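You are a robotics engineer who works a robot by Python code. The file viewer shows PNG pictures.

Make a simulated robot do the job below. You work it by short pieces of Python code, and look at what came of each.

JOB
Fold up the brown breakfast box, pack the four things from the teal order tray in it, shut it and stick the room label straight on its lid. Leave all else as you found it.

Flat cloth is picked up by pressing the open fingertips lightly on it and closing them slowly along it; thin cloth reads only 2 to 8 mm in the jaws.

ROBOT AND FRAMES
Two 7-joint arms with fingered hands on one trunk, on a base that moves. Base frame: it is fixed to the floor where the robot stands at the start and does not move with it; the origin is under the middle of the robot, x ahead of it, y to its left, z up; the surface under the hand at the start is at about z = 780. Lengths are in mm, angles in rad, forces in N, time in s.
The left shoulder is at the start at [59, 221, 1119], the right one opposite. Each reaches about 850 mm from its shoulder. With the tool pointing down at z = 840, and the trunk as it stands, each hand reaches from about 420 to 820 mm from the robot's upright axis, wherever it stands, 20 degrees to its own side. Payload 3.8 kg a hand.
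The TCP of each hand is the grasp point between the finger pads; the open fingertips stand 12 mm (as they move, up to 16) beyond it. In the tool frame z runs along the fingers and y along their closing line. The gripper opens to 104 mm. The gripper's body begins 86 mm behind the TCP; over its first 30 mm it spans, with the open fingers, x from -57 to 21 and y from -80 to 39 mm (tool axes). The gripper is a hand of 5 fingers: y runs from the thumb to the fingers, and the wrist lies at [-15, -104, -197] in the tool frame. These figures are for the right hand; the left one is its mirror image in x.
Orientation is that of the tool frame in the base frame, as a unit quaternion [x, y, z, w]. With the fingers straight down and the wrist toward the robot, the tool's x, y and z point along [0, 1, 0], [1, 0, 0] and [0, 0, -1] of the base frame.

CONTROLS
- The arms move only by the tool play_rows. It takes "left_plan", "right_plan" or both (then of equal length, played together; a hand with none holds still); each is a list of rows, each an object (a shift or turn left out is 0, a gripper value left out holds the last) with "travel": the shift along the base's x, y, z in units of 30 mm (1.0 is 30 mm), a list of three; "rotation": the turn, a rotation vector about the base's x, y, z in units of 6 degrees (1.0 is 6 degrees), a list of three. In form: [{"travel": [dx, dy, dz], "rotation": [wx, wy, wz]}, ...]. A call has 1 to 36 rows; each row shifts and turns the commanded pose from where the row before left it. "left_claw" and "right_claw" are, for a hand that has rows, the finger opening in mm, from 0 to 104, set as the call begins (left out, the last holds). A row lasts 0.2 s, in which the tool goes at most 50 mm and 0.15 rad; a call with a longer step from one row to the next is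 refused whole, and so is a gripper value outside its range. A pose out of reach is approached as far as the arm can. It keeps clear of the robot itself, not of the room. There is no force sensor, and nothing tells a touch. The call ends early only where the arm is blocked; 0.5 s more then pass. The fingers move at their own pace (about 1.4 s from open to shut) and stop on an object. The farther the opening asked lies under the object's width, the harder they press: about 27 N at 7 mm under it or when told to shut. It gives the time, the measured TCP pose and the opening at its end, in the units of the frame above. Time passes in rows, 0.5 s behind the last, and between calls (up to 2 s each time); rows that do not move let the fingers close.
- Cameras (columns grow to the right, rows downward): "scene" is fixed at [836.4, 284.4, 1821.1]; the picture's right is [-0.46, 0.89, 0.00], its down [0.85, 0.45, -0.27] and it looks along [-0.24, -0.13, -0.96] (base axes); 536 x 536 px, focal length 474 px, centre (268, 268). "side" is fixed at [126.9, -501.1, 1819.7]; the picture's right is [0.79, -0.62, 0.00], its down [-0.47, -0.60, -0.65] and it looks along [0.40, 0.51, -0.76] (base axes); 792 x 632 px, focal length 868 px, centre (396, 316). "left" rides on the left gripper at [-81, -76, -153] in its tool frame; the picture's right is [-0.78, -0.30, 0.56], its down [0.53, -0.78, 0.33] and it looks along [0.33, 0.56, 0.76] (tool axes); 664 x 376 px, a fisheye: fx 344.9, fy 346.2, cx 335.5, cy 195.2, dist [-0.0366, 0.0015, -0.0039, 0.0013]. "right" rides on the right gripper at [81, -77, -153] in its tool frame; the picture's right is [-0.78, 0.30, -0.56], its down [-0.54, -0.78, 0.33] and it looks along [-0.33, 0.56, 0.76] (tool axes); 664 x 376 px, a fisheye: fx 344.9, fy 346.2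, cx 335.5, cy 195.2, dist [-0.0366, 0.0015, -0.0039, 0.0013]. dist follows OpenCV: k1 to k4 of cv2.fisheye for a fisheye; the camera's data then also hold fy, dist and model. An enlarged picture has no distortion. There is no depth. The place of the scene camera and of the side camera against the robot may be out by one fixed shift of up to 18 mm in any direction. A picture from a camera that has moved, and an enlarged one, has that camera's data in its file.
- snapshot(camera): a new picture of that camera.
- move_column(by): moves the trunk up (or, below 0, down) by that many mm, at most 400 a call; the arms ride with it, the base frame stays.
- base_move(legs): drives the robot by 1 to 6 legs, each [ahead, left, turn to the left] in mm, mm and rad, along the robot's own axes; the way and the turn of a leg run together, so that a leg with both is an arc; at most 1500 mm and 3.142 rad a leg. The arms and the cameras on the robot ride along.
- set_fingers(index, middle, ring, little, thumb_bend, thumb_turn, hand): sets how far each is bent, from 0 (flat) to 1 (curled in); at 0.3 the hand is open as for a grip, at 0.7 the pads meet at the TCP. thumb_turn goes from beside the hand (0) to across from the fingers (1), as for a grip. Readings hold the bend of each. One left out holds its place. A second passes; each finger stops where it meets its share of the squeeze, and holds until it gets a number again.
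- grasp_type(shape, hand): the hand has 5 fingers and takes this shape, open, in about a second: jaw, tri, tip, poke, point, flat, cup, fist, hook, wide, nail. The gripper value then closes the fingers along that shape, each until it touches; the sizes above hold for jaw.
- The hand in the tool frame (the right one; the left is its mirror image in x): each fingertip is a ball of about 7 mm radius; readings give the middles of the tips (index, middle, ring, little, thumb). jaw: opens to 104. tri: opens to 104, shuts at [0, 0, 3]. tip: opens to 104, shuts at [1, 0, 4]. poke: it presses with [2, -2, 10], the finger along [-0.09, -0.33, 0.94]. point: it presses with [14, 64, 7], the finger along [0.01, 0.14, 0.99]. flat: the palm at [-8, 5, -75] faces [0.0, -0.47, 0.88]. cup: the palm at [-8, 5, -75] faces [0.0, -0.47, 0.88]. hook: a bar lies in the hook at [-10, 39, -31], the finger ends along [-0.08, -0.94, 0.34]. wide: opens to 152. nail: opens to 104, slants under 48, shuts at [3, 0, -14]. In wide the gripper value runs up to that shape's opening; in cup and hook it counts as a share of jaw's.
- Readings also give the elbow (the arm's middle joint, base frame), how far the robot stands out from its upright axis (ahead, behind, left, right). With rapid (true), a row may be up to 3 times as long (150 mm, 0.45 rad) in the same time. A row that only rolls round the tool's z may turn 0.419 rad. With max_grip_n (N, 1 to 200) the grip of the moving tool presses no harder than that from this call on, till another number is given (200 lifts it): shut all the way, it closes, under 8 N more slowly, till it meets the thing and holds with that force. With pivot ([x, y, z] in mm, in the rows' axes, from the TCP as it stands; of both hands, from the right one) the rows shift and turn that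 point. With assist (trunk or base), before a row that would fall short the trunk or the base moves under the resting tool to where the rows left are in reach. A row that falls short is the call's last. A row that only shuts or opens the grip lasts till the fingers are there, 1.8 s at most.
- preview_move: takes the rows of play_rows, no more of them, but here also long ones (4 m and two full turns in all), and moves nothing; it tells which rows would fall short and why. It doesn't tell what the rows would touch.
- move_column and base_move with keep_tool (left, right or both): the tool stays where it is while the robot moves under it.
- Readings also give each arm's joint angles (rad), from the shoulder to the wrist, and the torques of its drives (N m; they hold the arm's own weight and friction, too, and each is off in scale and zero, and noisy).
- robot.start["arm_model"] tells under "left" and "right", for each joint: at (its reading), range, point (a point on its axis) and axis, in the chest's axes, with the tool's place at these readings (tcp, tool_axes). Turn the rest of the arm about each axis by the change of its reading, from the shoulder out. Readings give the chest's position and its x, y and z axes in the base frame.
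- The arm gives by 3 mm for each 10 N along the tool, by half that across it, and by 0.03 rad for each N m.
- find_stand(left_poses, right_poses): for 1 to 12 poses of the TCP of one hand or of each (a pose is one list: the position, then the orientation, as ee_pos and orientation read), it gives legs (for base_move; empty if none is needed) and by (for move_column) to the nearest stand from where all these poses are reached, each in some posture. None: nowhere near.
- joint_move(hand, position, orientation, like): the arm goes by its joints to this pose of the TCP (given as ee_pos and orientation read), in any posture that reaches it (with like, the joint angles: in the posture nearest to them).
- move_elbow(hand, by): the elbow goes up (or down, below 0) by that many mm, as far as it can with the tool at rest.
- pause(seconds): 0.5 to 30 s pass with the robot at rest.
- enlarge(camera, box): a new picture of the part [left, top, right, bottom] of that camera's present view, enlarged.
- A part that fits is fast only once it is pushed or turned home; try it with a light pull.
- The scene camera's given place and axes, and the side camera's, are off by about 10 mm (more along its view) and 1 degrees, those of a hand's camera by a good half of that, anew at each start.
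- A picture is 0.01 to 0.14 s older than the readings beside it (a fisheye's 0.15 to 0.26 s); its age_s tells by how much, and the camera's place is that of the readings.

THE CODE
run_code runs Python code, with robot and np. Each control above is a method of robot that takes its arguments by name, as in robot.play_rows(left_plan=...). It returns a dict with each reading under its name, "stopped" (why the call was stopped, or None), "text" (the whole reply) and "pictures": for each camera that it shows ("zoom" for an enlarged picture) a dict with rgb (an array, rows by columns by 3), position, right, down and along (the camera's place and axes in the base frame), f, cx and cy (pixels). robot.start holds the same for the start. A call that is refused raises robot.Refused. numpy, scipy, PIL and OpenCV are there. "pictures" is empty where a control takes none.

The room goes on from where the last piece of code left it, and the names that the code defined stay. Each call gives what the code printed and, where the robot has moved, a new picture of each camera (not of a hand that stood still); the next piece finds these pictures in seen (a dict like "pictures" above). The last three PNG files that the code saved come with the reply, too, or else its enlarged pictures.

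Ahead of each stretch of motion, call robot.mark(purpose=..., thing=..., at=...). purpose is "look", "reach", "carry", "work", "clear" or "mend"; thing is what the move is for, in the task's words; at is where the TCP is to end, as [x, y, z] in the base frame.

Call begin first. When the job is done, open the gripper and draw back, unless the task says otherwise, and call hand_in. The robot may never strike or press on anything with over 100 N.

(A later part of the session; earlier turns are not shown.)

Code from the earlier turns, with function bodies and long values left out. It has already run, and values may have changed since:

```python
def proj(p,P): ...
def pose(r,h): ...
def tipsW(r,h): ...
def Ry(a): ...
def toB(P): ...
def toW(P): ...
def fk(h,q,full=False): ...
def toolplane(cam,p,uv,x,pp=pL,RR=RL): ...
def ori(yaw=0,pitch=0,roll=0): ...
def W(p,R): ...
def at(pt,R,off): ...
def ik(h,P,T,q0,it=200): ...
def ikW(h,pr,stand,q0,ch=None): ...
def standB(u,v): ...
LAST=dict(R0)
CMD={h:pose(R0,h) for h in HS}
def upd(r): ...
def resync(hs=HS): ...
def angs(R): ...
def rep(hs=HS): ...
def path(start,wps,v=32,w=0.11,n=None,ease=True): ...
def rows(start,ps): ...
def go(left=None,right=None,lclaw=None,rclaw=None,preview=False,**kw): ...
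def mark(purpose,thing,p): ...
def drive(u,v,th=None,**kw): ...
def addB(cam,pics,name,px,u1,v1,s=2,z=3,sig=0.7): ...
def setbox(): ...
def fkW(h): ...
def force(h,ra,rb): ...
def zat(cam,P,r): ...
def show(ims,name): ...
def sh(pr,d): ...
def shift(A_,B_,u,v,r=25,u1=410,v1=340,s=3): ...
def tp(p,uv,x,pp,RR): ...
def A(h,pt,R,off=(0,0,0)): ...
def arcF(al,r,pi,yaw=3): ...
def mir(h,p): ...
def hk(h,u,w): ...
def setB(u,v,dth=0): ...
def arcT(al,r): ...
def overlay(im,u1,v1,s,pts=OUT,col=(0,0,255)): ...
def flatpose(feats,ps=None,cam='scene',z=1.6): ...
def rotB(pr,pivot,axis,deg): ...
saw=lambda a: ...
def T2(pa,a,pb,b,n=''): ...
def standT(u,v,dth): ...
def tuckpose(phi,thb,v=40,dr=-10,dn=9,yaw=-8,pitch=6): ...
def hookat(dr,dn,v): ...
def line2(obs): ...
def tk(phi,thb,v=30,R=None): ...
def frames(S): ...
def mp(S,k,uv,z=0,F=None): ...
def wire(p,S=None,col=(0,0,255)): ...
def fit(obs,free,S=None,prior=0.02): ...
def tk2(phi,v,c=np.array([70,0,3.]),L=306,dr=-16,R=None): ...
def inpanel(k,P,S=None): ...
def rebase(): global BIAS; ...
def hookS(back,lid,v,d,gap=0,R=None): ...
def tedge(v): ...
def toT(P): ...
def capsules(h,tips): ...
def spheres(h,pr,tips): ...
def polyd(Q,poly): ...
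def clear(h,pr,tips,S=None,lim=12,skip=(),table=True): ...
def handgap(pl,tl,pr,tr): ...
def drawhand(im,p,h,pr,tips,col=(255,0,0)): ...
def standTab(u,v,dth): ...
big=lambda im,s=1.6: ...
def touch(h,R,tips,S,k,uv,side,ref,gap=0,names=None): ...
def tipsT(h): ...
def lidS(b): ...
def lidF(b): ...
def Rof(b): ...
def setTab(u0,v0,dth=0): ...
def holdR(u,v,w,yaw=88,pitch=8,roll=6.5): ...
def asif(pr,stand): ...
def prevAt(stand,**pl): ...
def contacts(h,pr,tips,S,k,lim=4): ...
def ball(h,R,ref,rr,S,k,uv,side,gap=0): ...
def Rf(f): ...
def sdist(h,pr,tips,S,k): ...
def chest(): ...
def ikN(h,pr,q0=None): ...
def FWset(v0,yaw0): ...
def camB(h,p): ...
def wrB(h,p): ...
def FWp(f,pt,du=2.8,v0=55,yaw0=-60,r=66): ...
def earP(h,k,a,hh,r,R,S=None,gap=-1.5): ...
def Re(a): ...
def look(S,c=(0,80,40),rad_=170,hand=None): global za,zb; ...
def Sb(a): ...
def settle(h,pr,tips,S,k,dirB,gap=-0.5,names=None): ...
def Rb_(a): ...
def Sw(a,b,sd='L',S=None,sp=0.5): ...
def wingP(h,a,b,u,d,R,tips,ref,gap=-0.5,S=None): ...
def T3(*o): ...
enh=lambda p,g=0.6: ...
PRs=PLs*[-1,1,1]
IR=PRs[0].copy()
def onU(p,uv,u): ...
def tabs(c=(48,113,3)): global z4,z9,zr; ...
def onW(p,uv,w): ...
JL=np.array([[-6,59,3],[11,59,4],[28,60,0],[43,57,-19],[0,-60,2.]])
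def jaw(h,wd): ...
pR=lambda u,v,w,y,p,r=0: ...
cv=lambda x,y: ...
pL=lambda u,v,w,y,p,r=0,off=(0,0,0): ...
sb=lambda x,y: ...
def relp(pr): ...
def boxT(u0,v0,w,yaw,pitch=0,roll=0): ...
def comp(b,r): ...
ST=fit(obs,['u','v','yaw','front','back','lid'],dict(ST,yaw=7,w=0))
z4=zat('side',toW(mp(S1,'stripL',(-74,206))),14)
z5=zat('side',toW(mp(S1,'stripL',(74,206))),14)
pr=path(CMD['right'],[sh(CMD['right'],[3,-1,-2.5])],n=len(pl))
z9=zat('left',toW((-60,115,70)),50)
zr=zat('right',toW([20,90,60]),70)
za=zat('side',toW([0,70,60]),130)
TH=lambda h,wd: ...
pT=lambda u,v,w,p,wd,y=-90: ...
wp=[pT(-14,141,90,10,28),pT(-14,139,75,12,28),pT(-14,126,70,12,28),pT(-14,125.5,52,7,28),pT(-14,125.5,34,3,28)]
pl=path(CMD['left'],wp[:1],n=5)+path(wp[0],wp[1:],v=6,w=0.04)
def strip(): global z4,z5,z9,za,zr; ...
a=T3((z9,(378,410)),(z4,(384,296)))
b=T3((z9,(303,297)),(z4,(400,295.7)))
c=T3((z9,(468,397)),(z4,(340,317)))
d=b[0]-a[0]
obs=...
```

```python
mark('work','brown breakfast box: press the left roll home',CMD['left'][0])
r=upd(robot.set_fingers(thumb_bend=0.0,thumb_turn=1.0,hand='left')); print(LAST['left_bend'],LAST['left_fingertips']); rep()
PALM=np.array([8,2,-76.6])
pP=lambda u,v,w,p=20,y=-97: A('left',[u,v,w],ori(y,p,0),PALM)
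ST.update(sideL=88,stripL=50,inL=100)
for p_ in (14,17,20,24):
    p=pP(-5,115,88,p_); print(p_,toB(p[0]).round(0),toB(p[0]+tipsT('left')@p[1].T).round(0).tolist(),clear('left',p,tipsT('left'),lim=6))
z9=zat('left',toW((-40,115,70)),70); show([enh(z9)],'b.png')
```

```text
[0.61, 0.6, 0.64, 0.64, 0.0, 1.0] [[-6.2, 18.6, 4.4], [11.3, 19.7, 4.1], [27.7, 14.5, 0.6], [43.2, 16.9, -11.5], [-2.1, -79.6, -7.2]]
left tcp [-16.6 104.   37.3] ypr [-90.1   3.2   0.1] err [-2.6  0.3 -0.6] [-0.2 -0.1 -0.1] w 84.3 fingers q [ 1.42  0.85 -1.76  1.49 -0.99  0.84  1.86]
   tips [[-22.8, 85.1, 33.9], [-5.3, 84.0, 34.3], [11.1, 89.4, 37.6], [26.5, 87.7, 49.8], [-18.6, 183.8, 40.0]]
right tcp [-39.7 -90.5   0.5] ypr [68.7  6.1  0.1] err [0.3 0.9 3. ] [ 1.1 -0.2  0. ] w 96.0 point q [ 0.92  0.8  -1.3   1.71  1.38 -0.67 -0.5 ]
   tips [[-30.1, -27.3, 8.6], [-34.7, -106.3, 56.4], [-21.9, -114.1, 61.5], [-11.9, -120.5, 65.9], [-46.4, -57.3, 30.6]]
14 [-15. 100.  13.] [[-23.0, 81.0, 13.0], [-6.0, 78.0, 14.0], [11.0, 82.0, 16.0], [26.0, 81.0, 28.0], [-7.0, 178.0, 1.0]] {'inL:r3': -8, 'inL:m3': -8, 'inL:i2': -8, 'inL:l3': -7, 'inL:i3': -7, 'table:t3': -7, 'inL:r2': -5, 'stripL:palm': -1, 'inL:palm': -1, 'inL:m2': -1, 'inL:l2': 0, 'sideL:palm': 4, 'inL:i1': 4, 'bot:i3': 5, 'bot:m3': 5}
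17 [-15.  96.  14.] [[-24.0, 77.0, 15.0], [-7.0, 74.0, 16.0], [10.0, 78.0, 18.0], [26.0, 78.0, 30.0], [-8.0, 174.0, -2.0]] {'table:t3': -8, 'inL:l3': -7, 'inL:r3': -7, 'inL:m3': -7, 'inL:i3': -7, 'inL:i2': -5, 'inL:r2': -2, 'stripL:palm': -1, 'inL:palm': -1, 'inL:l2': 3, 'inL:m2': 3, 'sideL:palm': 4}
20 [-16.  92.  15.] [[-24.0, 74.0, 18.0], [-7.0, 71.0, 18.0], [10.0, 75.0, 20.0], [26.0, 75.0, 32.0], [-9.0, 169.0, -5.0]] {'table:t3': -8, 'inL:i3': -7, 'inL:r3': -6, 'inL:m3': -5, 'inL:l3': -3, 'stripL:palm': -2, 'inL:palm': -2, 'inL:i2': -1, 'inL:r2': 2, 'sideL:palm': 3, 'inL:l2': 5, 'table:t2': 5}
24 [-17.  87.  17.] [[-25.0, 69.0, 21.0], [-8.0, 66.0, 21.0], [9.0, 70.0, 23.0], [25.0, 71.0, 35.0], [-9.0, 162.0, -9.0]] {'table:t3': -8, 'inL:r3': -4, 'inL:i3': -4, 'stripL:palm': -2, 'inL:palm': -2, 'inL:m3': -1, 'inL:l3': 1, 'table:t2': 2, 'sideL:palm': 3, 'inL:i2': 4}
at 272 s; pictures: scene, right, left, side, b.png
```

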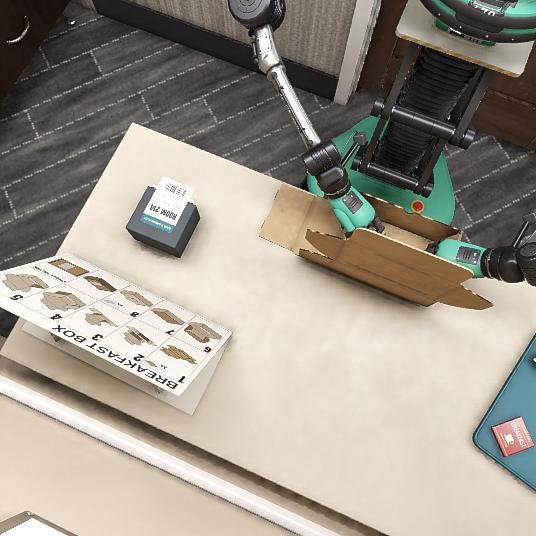

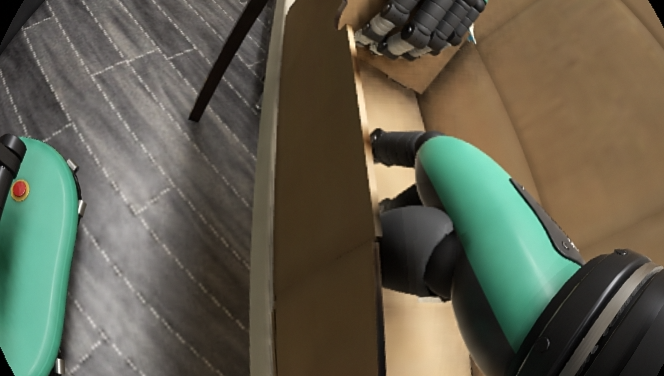

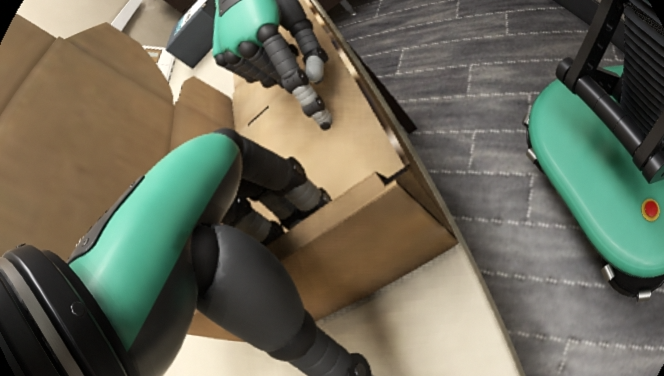

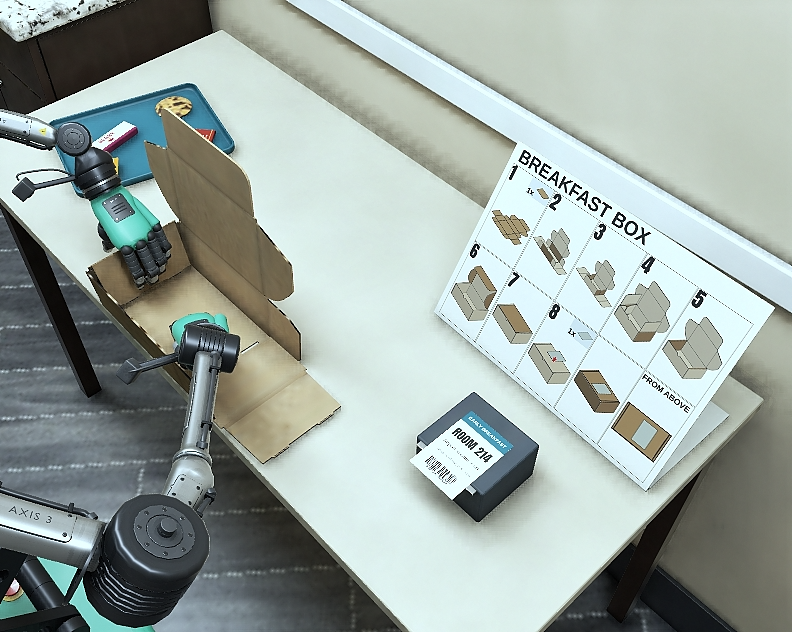

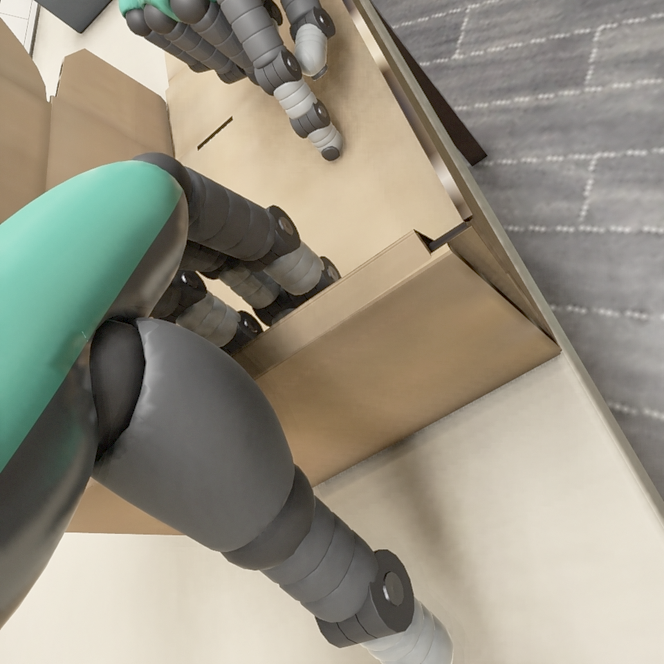

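```python
ST.update(sideL=90,stripL=60,inL=120,front=85,back=86.3)
Lp=pL(2,115,34,-93,2,0); Lt=jaw('left',6)
print(clear('left',Lp,Lt,lim=8))
for u_ in (-56,-62):
  for y_ in (-15,0,15,30):
    for p_ in (-20,-12):
        p=pR(u_,114,95,y_,p_); k=ikN('right',p)
        print(u_,y_,p_,handgap(Lp,Lt,p,PRs),clear('right',p,PRs,lim=8),k[0].round(2),round(float(k[1]),1),k[3])
```

```text
{'sideL:t3': -1, 'inL:m3': 0, 'inL:i3': 0, 'ebL:t3': 2, 'inL:r3': 2, 'efL:i3': 3, 'inL:i2': 3, 'ebL:m3': 4, 'inL:l3': 4, 'inL:t3': 4, 'ebL:r3': 5, 'sideL:i3': 5, 'efL:t3': 6, 'sideL:m3': 6, 'efL:i2': 7, 'ebL:l3': 7, 'sideL:r3': 7, 'ebL:i3': 8, 'inL:i1': 8}
-56 -15 -20 (18, 'palm', 'i1') {'stripL:i3': -2, 'inL:i3': -2, 'sideL:i3': 2, 'efL:i3': 5} [ 1.4  -0.02 -1.54  1.56  1.02 -1.67  1.81] 0.0 [-180. -218.  336.]
-56 -15 -12 (23, 'palm', 'i2') {'stripL:i3': -2, 'inL:i3': -2, 'sideL:i3': 2, 'efL:i3': 5} [ 1.36 -0.05 -1.57  1.61  0.85 -1.74  1.87] 0.0 [-185. -211.  323.]
-56 0 -20 (18, 'palm', 'i1') {'stripL:i3': -2, 'inL:i3': -2, 'sideL:i3': 2, 'efL:i3': 5} [ 1.35  0.06 -1.49  1.63  0.96 -1.64  1.52] 0.0 [-182. -241.  321.]
-56 0 -12 (23, 'palm', 'i2') {'stripL:i3': -2, 'inL:i3': -2, 'sideL:i3': 2, 'efL:i3': 5} [ 1.25  0.06 -1.48  1.72  0.72 -1.7   1.56] 0.0 [-192. -242.  294.]
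-56 15 -20 (18, 'palm', 'i1') {'stripL:i3': -2, 'inL:i3': -2, 'sideL:i3': 2, 'efL:i3': 5} [ 1.31  0.12 -1.44  1.67  0.94 -1.58  1.22] 0.0 [-185. -261.  312.]
-56 15 -12 (23, 'palm', 'i2') {'stripL:i3': -2, 'inL:i3': -2, 'sideL:i3': 2, 'efL:i3': 5} [ 1.18  0.15 -1.41  1.79  0.7  -1.61  1.24] 0.0 [-200. -270.  279.]
-56 30 -20 (19, 'palm', 'i1') {'stripL:i3': -2, 'inL:i3': -2, 'sideL:i3': 2, 'efL:i3': 5} [ 1.32  0.18 -1.44  1.68  1.   -1.49  0.93] 0.0 [-185. -277.  315.]
-56 30 -12 (23, 'palm', 'i2') {'stripL:i3': -2, 'inL:i3': -2, 'sideL:i3': 2, 'efL:i3': 5} [ 1.2   0.24 -1.4   1.81  0.78 -1.47  0.96] 0.0 [-200. -295.  285.]
-62 -15 -20 (24, 'palm', 'i1') {'stripL:i3': -2, 'inL:i3': -2, 'sideL:i3': 2, 'efL:i3': 5} [ 1.4  -0.02 -1.55  1.58  1.02 -1.68  1.83] 0.0 [-180. -218.  336.]
-62 -15 -12 (28, 'palm', 'i2') {'stripL:i3': -2, 'inL:i3': -2, 'sideL:i3': 2, 'efL:i3': 5} [ 1.37 -0.05 -1.58  1.63  0.86 -1.74  1.89] 0.0 [-184. -211.  325.]
-62 0 -20 (23, 'palm', 'i1') {'stripL:i3': -2, 'inL:i3': -2, 'sideL:i3': 2, 'efL:i3': 5} [ 1.35  0.06 -1.5   1.65  0.97 -1.64  1.55] 0.0 [-182. -242.  323.]
-62 0 -12 (28, 'palm', 'i2') {'stripL:i3': -2, 'inL:i3': -2, 'sideL:i3': 2, 'efL:i3': 5} [ 1.26  0.06 -1.5   1.74  0.74 -1.7   1.58] 0.0 [-191. -242.  298.]
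-62 15 -20 (24, 'palm', 'i1') {'stripL:i3': -2, 'inL:i3': -2, 'sideL:i3': 2, 'efL:i3': 5} [ 1.31  0.13 -1.45  1.69  0.94 -1.59  1.24] 0.0 [-186. -262.  311.]
-62 15 -12 (28, 'palm', 'i2') {'stripL:i3': -2, 'inL:i3': -2, 'sideL:i3': 2, 'efL:i3': 5} [ 1.18  0.16 -1.41  1.81  0.69 -1.62  1.26] 0.0 [-200. -270.  278.]
-62 30 -20 (24, 'palm', 'i1') {'stripL:i3': -2, 'inL:i3': -2, 'sideL:i3': 2, 'efL:i3': 5} [ 1.32  0.18 -1.44  1.7   1.   -1.5   0.95] 0.0 [-185. -278.  314.]
-62 30 -12 (29, 'palm', 'i2') {'stripL:i3': -2, 'inL:i3': -2, 'sideL:i3': 2, 'efL:i3': 5} [ 1.2   0.24 -1.4   1.83  0.78 -1.48  0.98] 0.0 [-200. -296.  284.]
at 272 s; pictures: none, as the robot has not moved
```

```python
mark('work','brown breakfast box: shut the left inner flap',Lp[0])
go(left=path(CMD['left'],[pL(2,104.5,37,-93,2.5)],n=5),lclaw=28)
go(left=path(CMD['left'],[pL(2,111,35,-93,2)],n=2,ease=False),lclaw=14,max_grip_n=12)
go(left=path(CMD['left'],[pL(2,115,32,-93,2)],n=2,ease=False),lclaw=0,max_grip_n=12)
rep(); print(LAST['left_bend'],LAST['left_fingertips'])
def strip():
    global z9,zr,za,z4,z5
    z9=zat('left',toW((-74,116,84)),10); zr=zat('right',toW([41,112,3]),12); za=zat('side',toW([0,70,60]),130); z4=zat('side',toW((-74,116,84)),14); z5=zat('side',toW((-41,112,3)),14)
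    show([enh(z9),enh(zr)],'b.png'); show([za],'a.png'); show([big(enh(z4)[240:400,310:490],3),big(enh(z5)[160:480,220:580],1.5)],'c.png')
strip()
```

```text
left tcp [  0.3 112.4  34.3] ypr [-92.9   2.3   0.3] err [-1.7 -2.6  2.3] [-0.3 -0.3  0.1] w 5.2 jaw q [ 1.41  0.8  -1.74  1.39 -0.96  0.92  1.77]
   tips [[-4.9, 107.0, 31.2], [10.7, 105.4, 30.4], [26.8, 95.5, 35.1], [42.1, 105.5, 47.4], [0.8, 125.3, 31.9]]
right tcp [-40.2 -89.7   0.5] ypr [68.5  6.1  0.1] err [-0.3  1.7  3. ] [ 1.1 -0.2 -0.1] w 0.0 point q [ 0.93  0.8  -1.3   1.71  1.37 -0.67 -0.5 ]
   tips [[-30.1, -25.2, 8.0], [-35.2, -105.4, 56.4], [-22.4, -113.3, 61.5], [-12.5, -119.7, 65.9], [-46.9, -56.5, 30.6]]
[0.7, 0.7, 0.64, 0.71, 0.64, 1.0] [[-5.0, 5.5, 3.3], [10.7, 6.3, 4.2], [27.3, 15.5, 0.0], [42.1, 5.3, -12.7], [-0.2, -13.0, 1.9]]
at 276 s; pictures: scene, right, left, side, b.png, a.png, c.png
```

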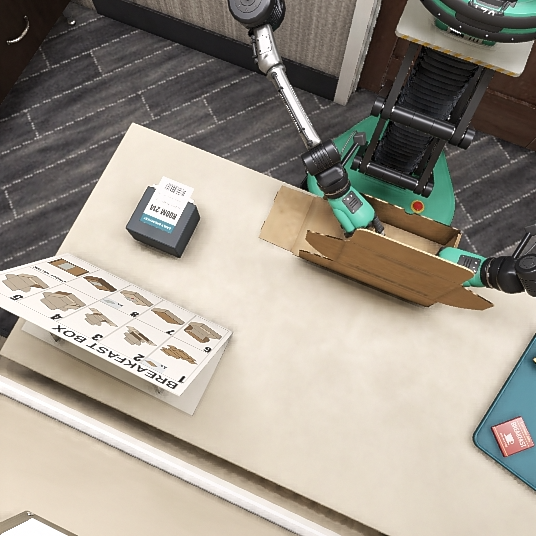

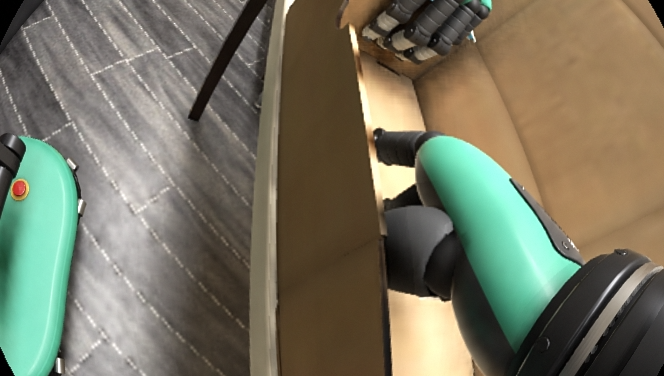

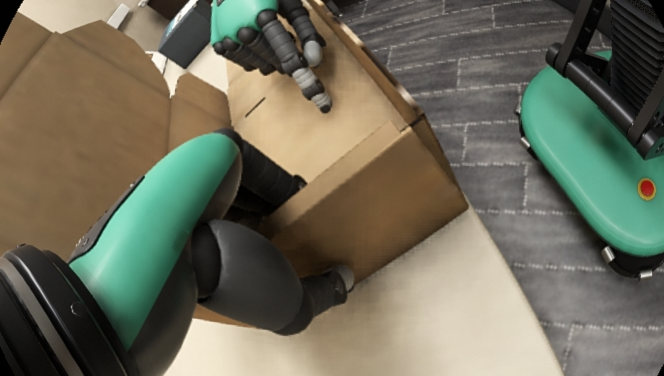

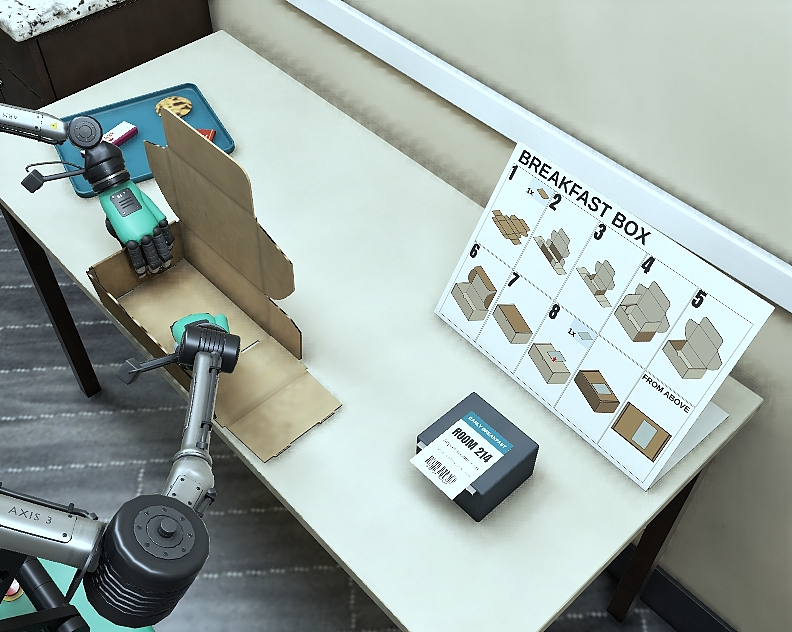

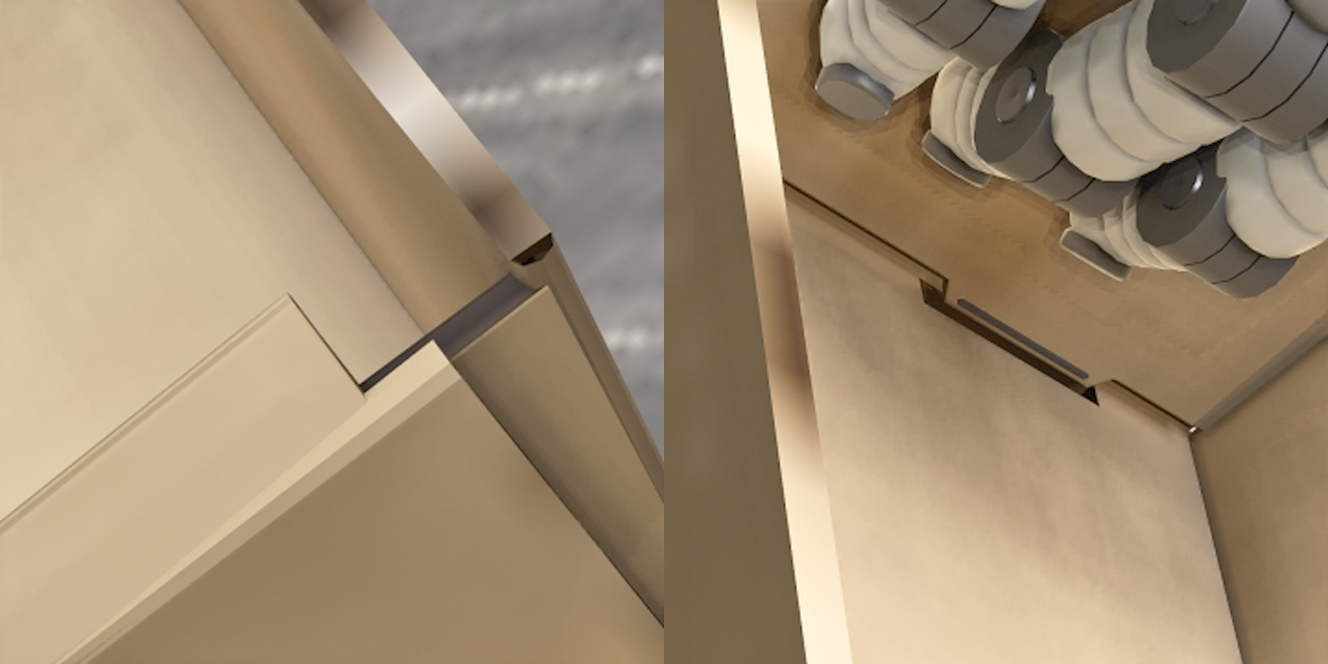

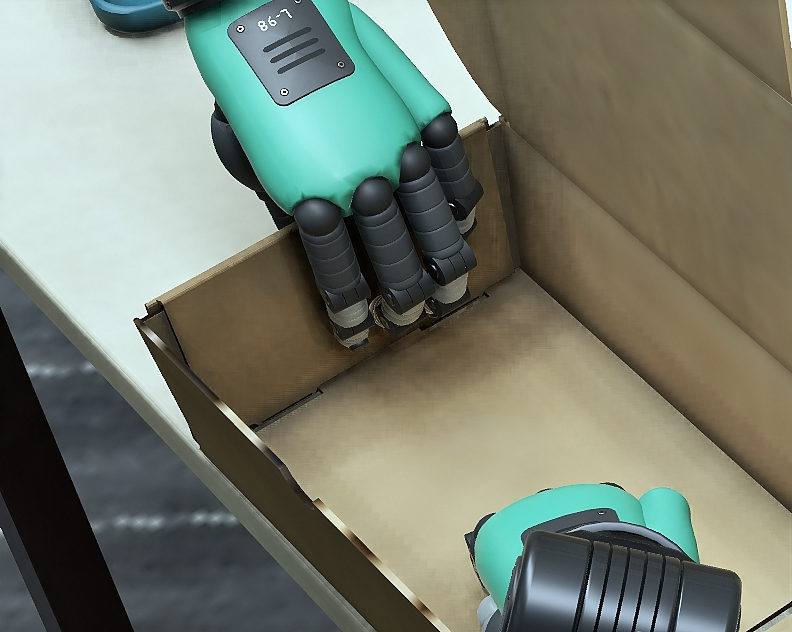

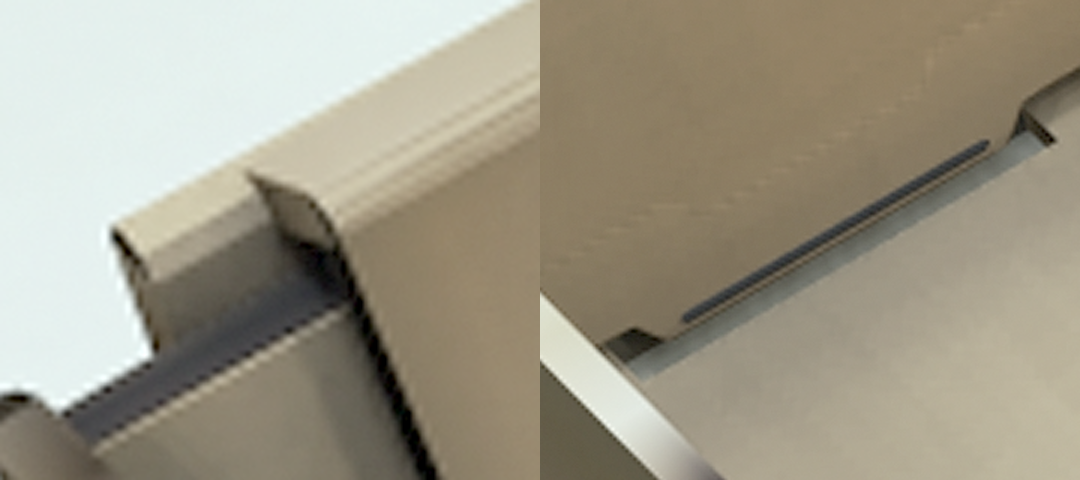

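```python
a=T3((z9,(365,400)),(z4,(392.3,297.3))); b=T3((z9,(288,295)),(z4,(413.3,304.3)))
d=b[0]-a[0]; print(a,b,np.degrees(np.arctan2(d[2],-d[1])),np.linalg.norm(d))
wp=[pR(-28,-26,40,69,5),pR(-32,-10,95,62,0),pR(-52,50,116,38,-10),pR(-60,102,112,18,-17),pR(-58,114,102,15,-18)]
pl=path(CMD['right'],wp,v=30,w=0.1)
for p in pl: print(toB(p[0]+p[1]@IR).round(0),clear('right',p,PRs,lim=10),handgap(pose(LAST,'left'),tipsT('left'),p,PRs))
r=robot.preview_move(right_plan=rows(CMD['right'],pl)); print(r['text'][:100])
```

```text
(array([-73.4, 120.1,  83.4]), 0.4) (array([-73.5, 114.4,  86.8]), 0.3) 30.815705751729176 6.637770710110422
[-29. -28.   7.] {'bot:i3': -2, 'table:i3': 0, 'front:t1': 5, 'front:t2': 9} (107, 'm1', 'i2')
[-28. -28.  19.] {'front:t1': 7} (103, 'm1', 'i2')
[-28. -26.  39.] {'front:t1': 9} (98, 'm1', 'i2')
[-27. -22.  65.] {} (91, 'm1', 'i3')
[-30. -14.  89.] {} (85, 'i1', 'i2')
[-33.  -5.  99.] {} (76, 'i1', 'i2')
[-36.   5. 106.] {} (66, 'i1', 'i2')
[-41.  18. 112.] {} (56, 'palm', 'i2')
[-46.  31. 115.] {} (46, 'palm', 'i2')
[-50.  44. 116.] {} (37, 'palm', 'i2')
[-53.  56. 116.] {} (30, 'palm', 'i2')
[-57.  67. 115.] {} (25, 'palm', 'i2')
[-60.  79. 114.] {} (22, 'palm', 'i2')
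[-61.  92. 113.] {} (21, 'palm', 'i2')
[-60. 103. 112.] {} (21, 'palm', 'i2')
[-59. 111. 105.] {'stripL:i3': 8, 'inL:i3': 8} (20, 'palm', 'i2')
[-58. 114. 102.] {'stripL:i3': 5, 'inL:i3': 5, 'sideL:i3': 9} (20, 'palm', 'i2')
every row is in reach
right fingertips at the last pose, as now bent (base frame): [[379.0, 486.0, 8
at 276 s; pictures: scene, side
```

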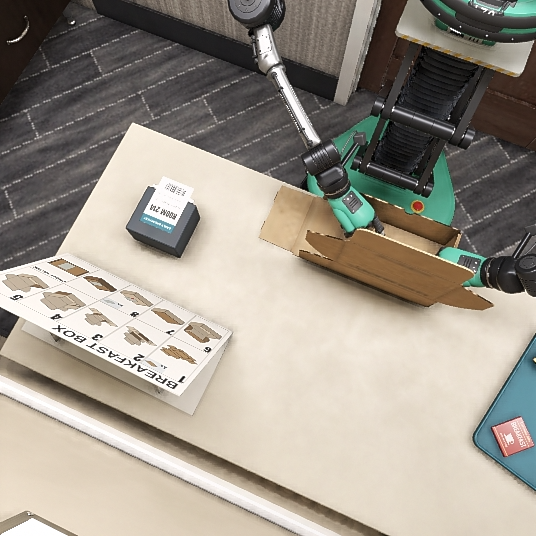

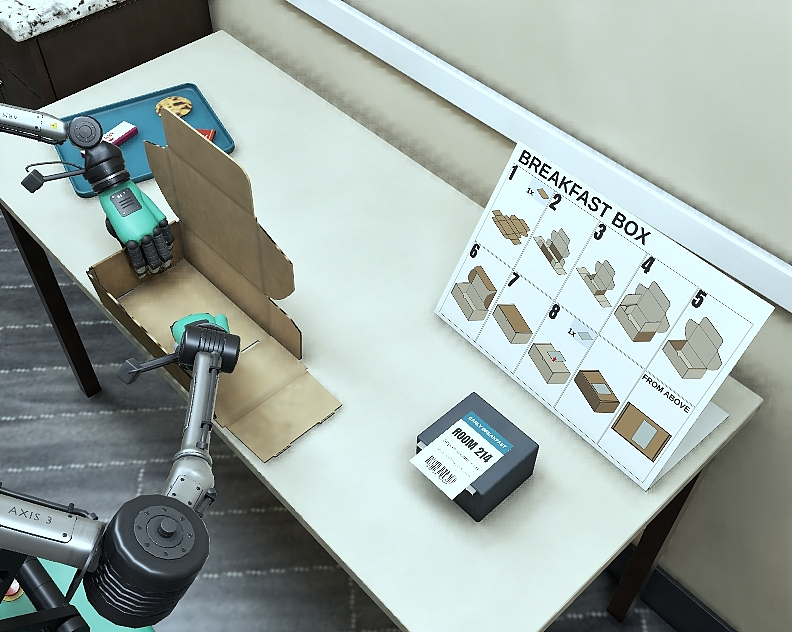

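```python
wp[-1]=pR(-58,114,99,15,-18)
pl=path(CMD['right'],wp,v=30,w=0.1)
mark('work','brown breakfast box: press the left roll home',pl[-1][0])
go(right=pl); rep()
def ridge():
    global z9,zr,z4,z5
    z9=zat('left',toW((-66,114,90)),10); zr=zat('right',toW([-62,114,90]),10); z4=zat('side',toW((-66,116,88)),14); z5=zat('side',toW((-41,112,3)),14)
    show([enh(z9),enh(zr)],'b.png'); show([enh(z4),enh(z5)],'c.png')
ridge(); print(toB(z9['position']),toB(zr['position']))
```

```text
left tcp [  0.8 115.8  32.6] ypr [-93.1   1.8   0.1] err [-1.2  0.8  0.6] [ 0.2 -0.1 -0.1] w 6.0 jaw q [ 1.41  0.8  -1.74  1.39 -0.97  0.93  1.78]
   tips [[-5.0, 110.7, 29.0], [10.5, 109.2, 29.8], [27.3, 102.3, 32.9], [42.8, 109.7, 44.8], [1.3, 128.7, 30.3]]
right tcp [-110.6   85.2  117.5] ypr [ 15.1 -18.1  -0.1] err [ 1.9 -0.5 -1. ] [-0.1  0.1  0.1] w 96.0 point q [ 1.2   0.12 -1.36  1.72  0.81 -1.66  1.18]
   tips [[-57.5, 114.0, 97.6], [-97.0, 78.3, 173.8], [-93.5, 63.9, 179.5], [-90.7, 52.6, 184.5], [-78.4, 113.0, 133.3]]
[-79.29 203.24 180.82] [-156.43  153.82  292.86]
at 280 s; pictures: scene, right, side, b.png, c.png
```

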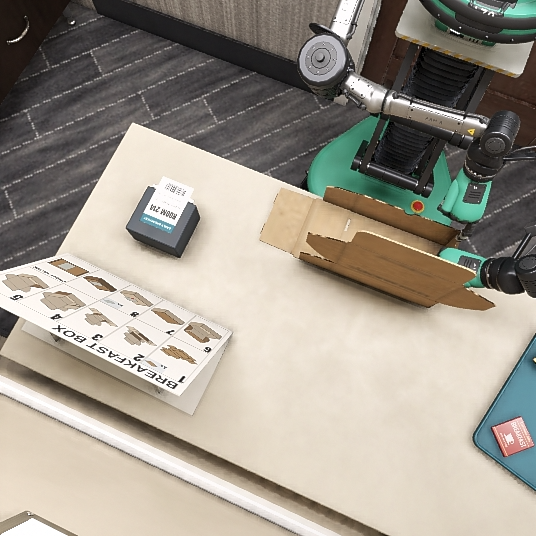

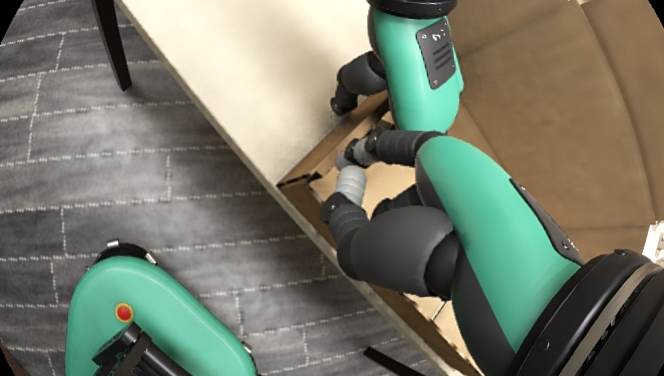

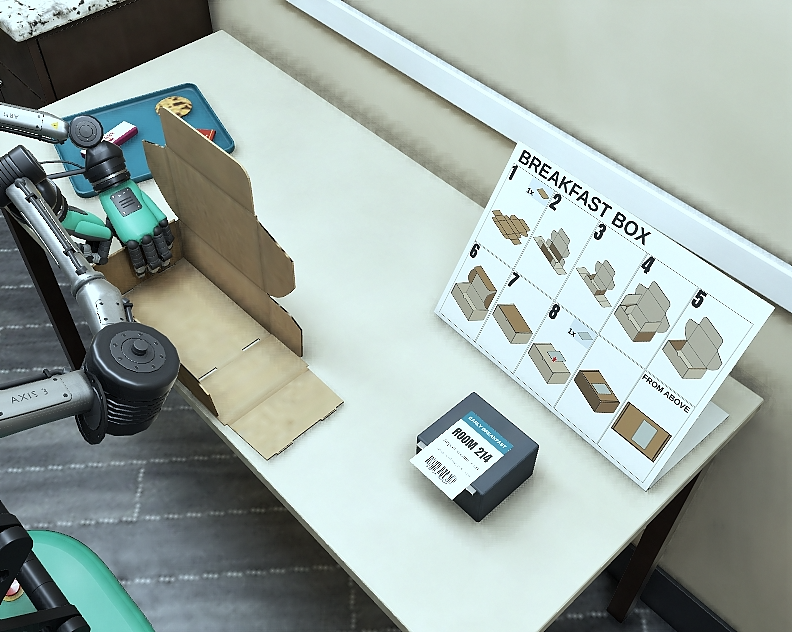

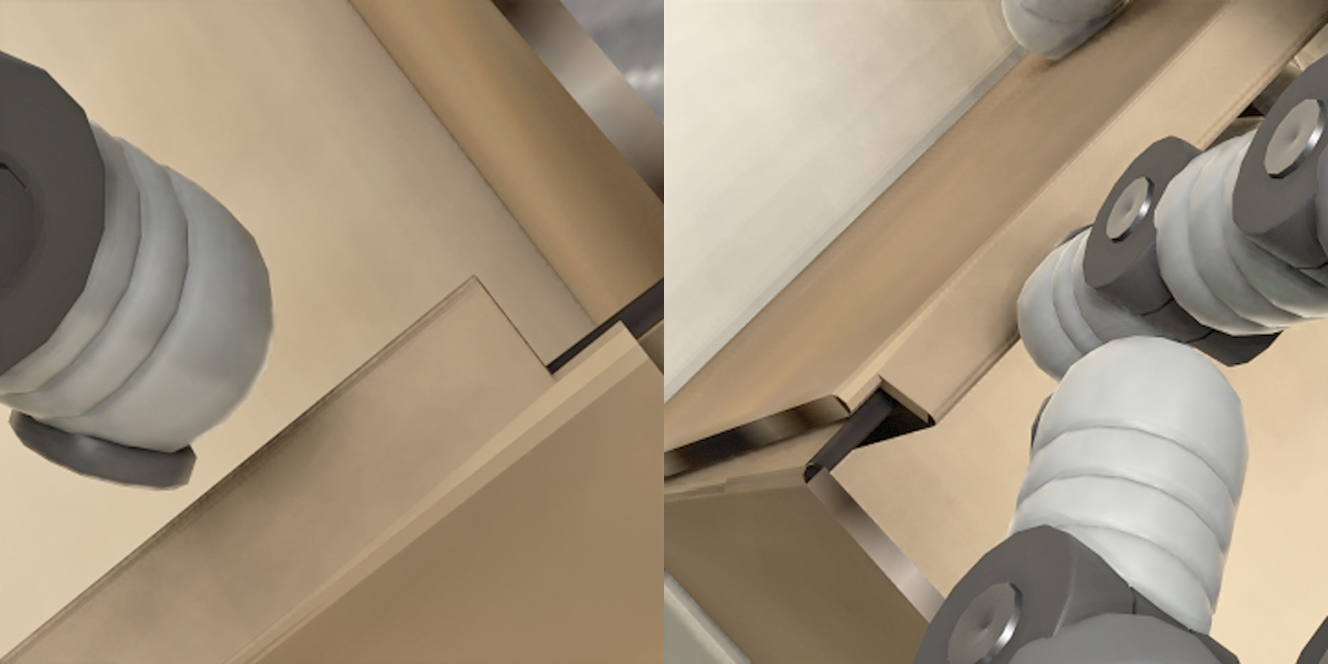

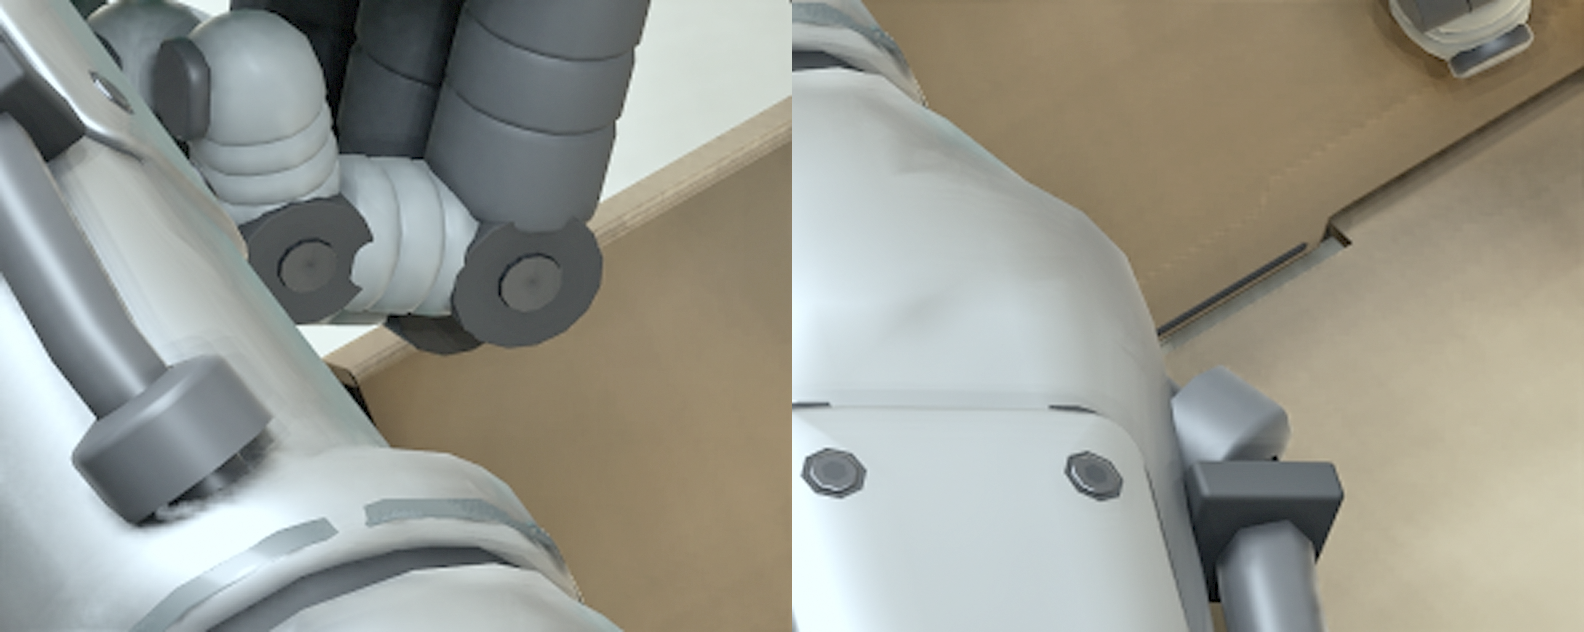

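```python
print(T3((z9,(127,305)),(zr,(436,310))),T3((z9,(474,277)),(zr,(270,422))),T3((z9,(555,378)),(zr,(216,378))))
tipW=tipsW(LAST,'right')[0]; print(proj(z9,tipW),proj(zr,tipW))
# direction of the ridge
print(onW(z9,(474,277),87),onW(z9,(10,645),87),onW(zr,(270,422),87),onW(zr,(590,105),87))
```

```text
(array([-58.6, 111.8,  99.4]), 1.2) (array([-72.2, 112.6,  86.6]), 1.1) (array([-72.4, 118.6,  83.6]), 1.3)
[119.97 369.84] [406.24 292.4 ]
[-73.2 113.9  87. ] [-42.1 113.8  87. ] [-71.3 112.2  87. ] [-23.5 112.1  87. ]
at 280 s; pictures: none, as the robot has not moved
```

```python
P0=sh(CMD['right'],[0,1.6,-5.6])
pl=path(CMD['right'],[P0],n=2,ease=False)+path(P0,[sh(P0,[0,0,-14])],n=4,ease=False)
go(right=pl); rep(); print(LAST['right_bend'],LAST['right_fingertips'][0])
def ridge2():
    global z9,zr,z5
    z9=zat('left',toW((-70,116,86)),10); zr=zat('right',toW([-70,116,86]),10); z5=zat('side',toW((-35,114,3)),14)
    show([enh(z9),enh(zr)],'b.png'); show([big(enh(z5)[160:480,260:620],2)],'c.png')
ridge2()
```

```text
left tcp [ -0.4 117.8  33. ] ypr [-92.8   1.6   0.3] err [-2.4  2.8  1. ] [ 0.4 -0.3  0.2] w 6.6 jaw q [ 1.41  0.8  -1.74  1.38 -0.97  0.92  1.77]
   tips [[-6.2, 112.7, 29.3], [9.4, 112.4, 30.3], [25.9, 105.3, 33.5], [41.0, 113.3, 45.3], [0.3, 131.4, 30.8]]
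right tcp [-112.5   90.8  109. ] ypr [ 15.4 -14.9   1.1] err [-0.   3.5 10.1] [ 2.1 -2.5  0.4] w 0.2 point q [ 1.18  0.13 -1.38  1.74  0.75 -1.61  1.21]
   tips [[-59.4, 122.3, 93.7], [-101.7, 82.0, 165.6], [-98.4, 67.4, 171.0], [-95.8, 56.0, 175.8], [-81.3, 118.1, 127.2]]
[0.29, 1.0, 1.0, 1.0, 1.0, 0.87] [15.9, 61.6, -0.3]
at 281 s; pictures: scene, right, side, b.png, c.png
```

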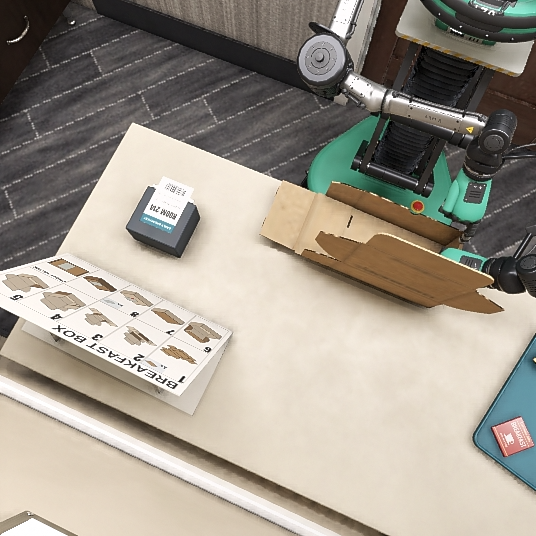

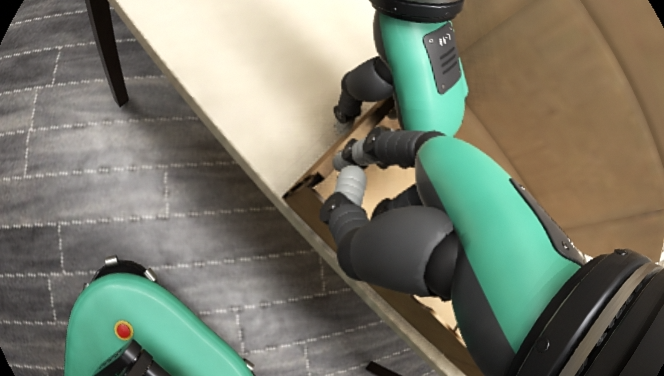

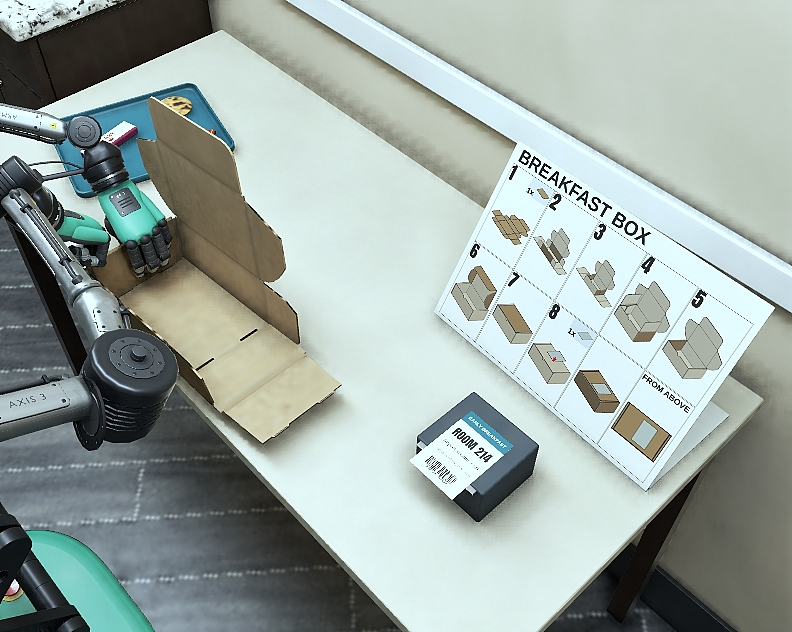

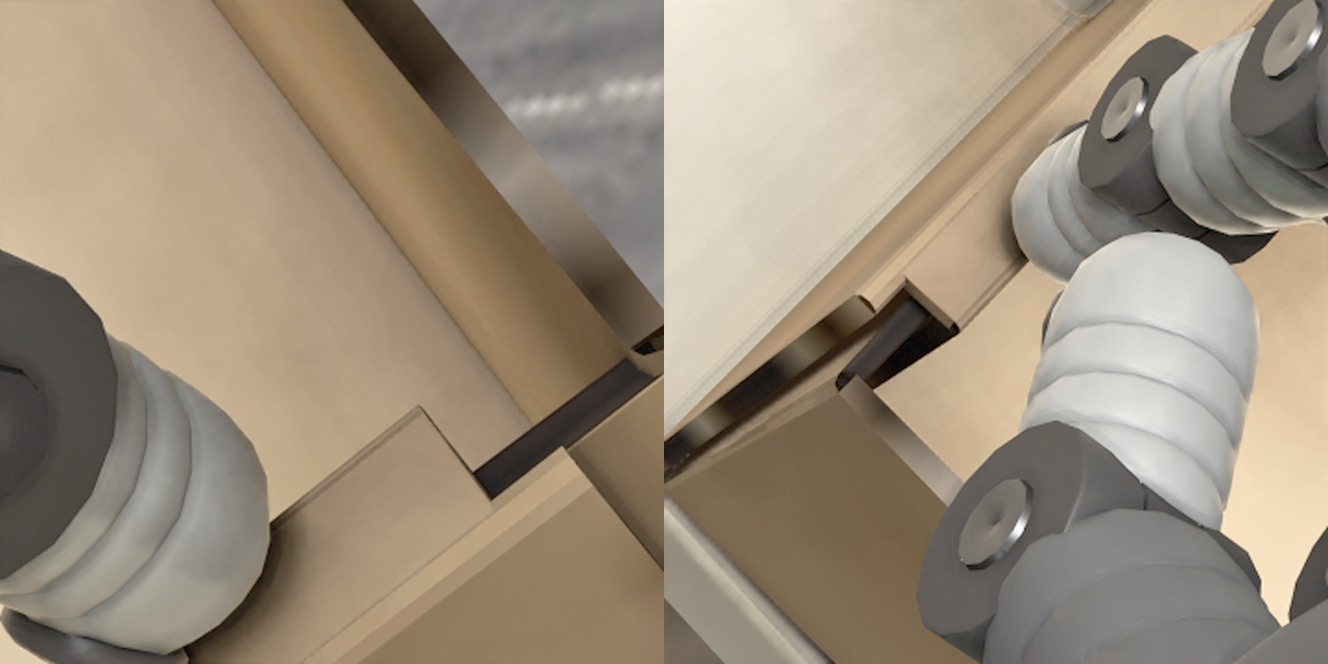

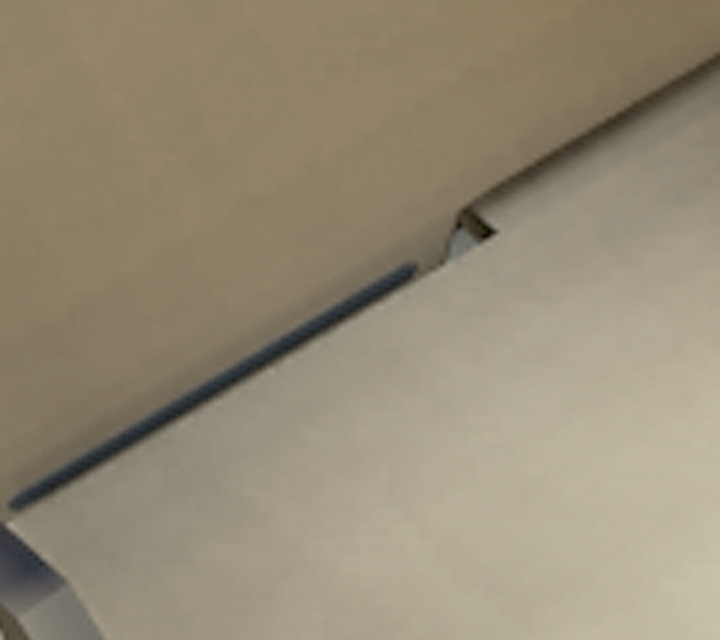

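```python
a=T3((z9,(492,500)),(zr,(241,280))); b=T3((z9,(419,406)),(zr,(294,327))); d=b[0]-a[0]; print(a,b,np.degrees(np.arctan2(d[2],-d[1])),np.linalg.norm(d))
zb=zat('scene',toW((0,-60,60)),260); za=zat('side',toW((0,-60,60)),260); z6=zat('side',toW((48,114,3)),14)
show([wire(za)],'a.png'); show([big(wire(zb),1.6)],'b.png'); show([enh(z6)],'c.png')
```

```text
(array([-71.3, 124.9,  79.6]), 0.6) (array([-71.2, 118.7,  81.5]), 0.5) 17.037767795625676 6.485368146836389
at 281 s; pictures: a.png, b.png, c.png
```

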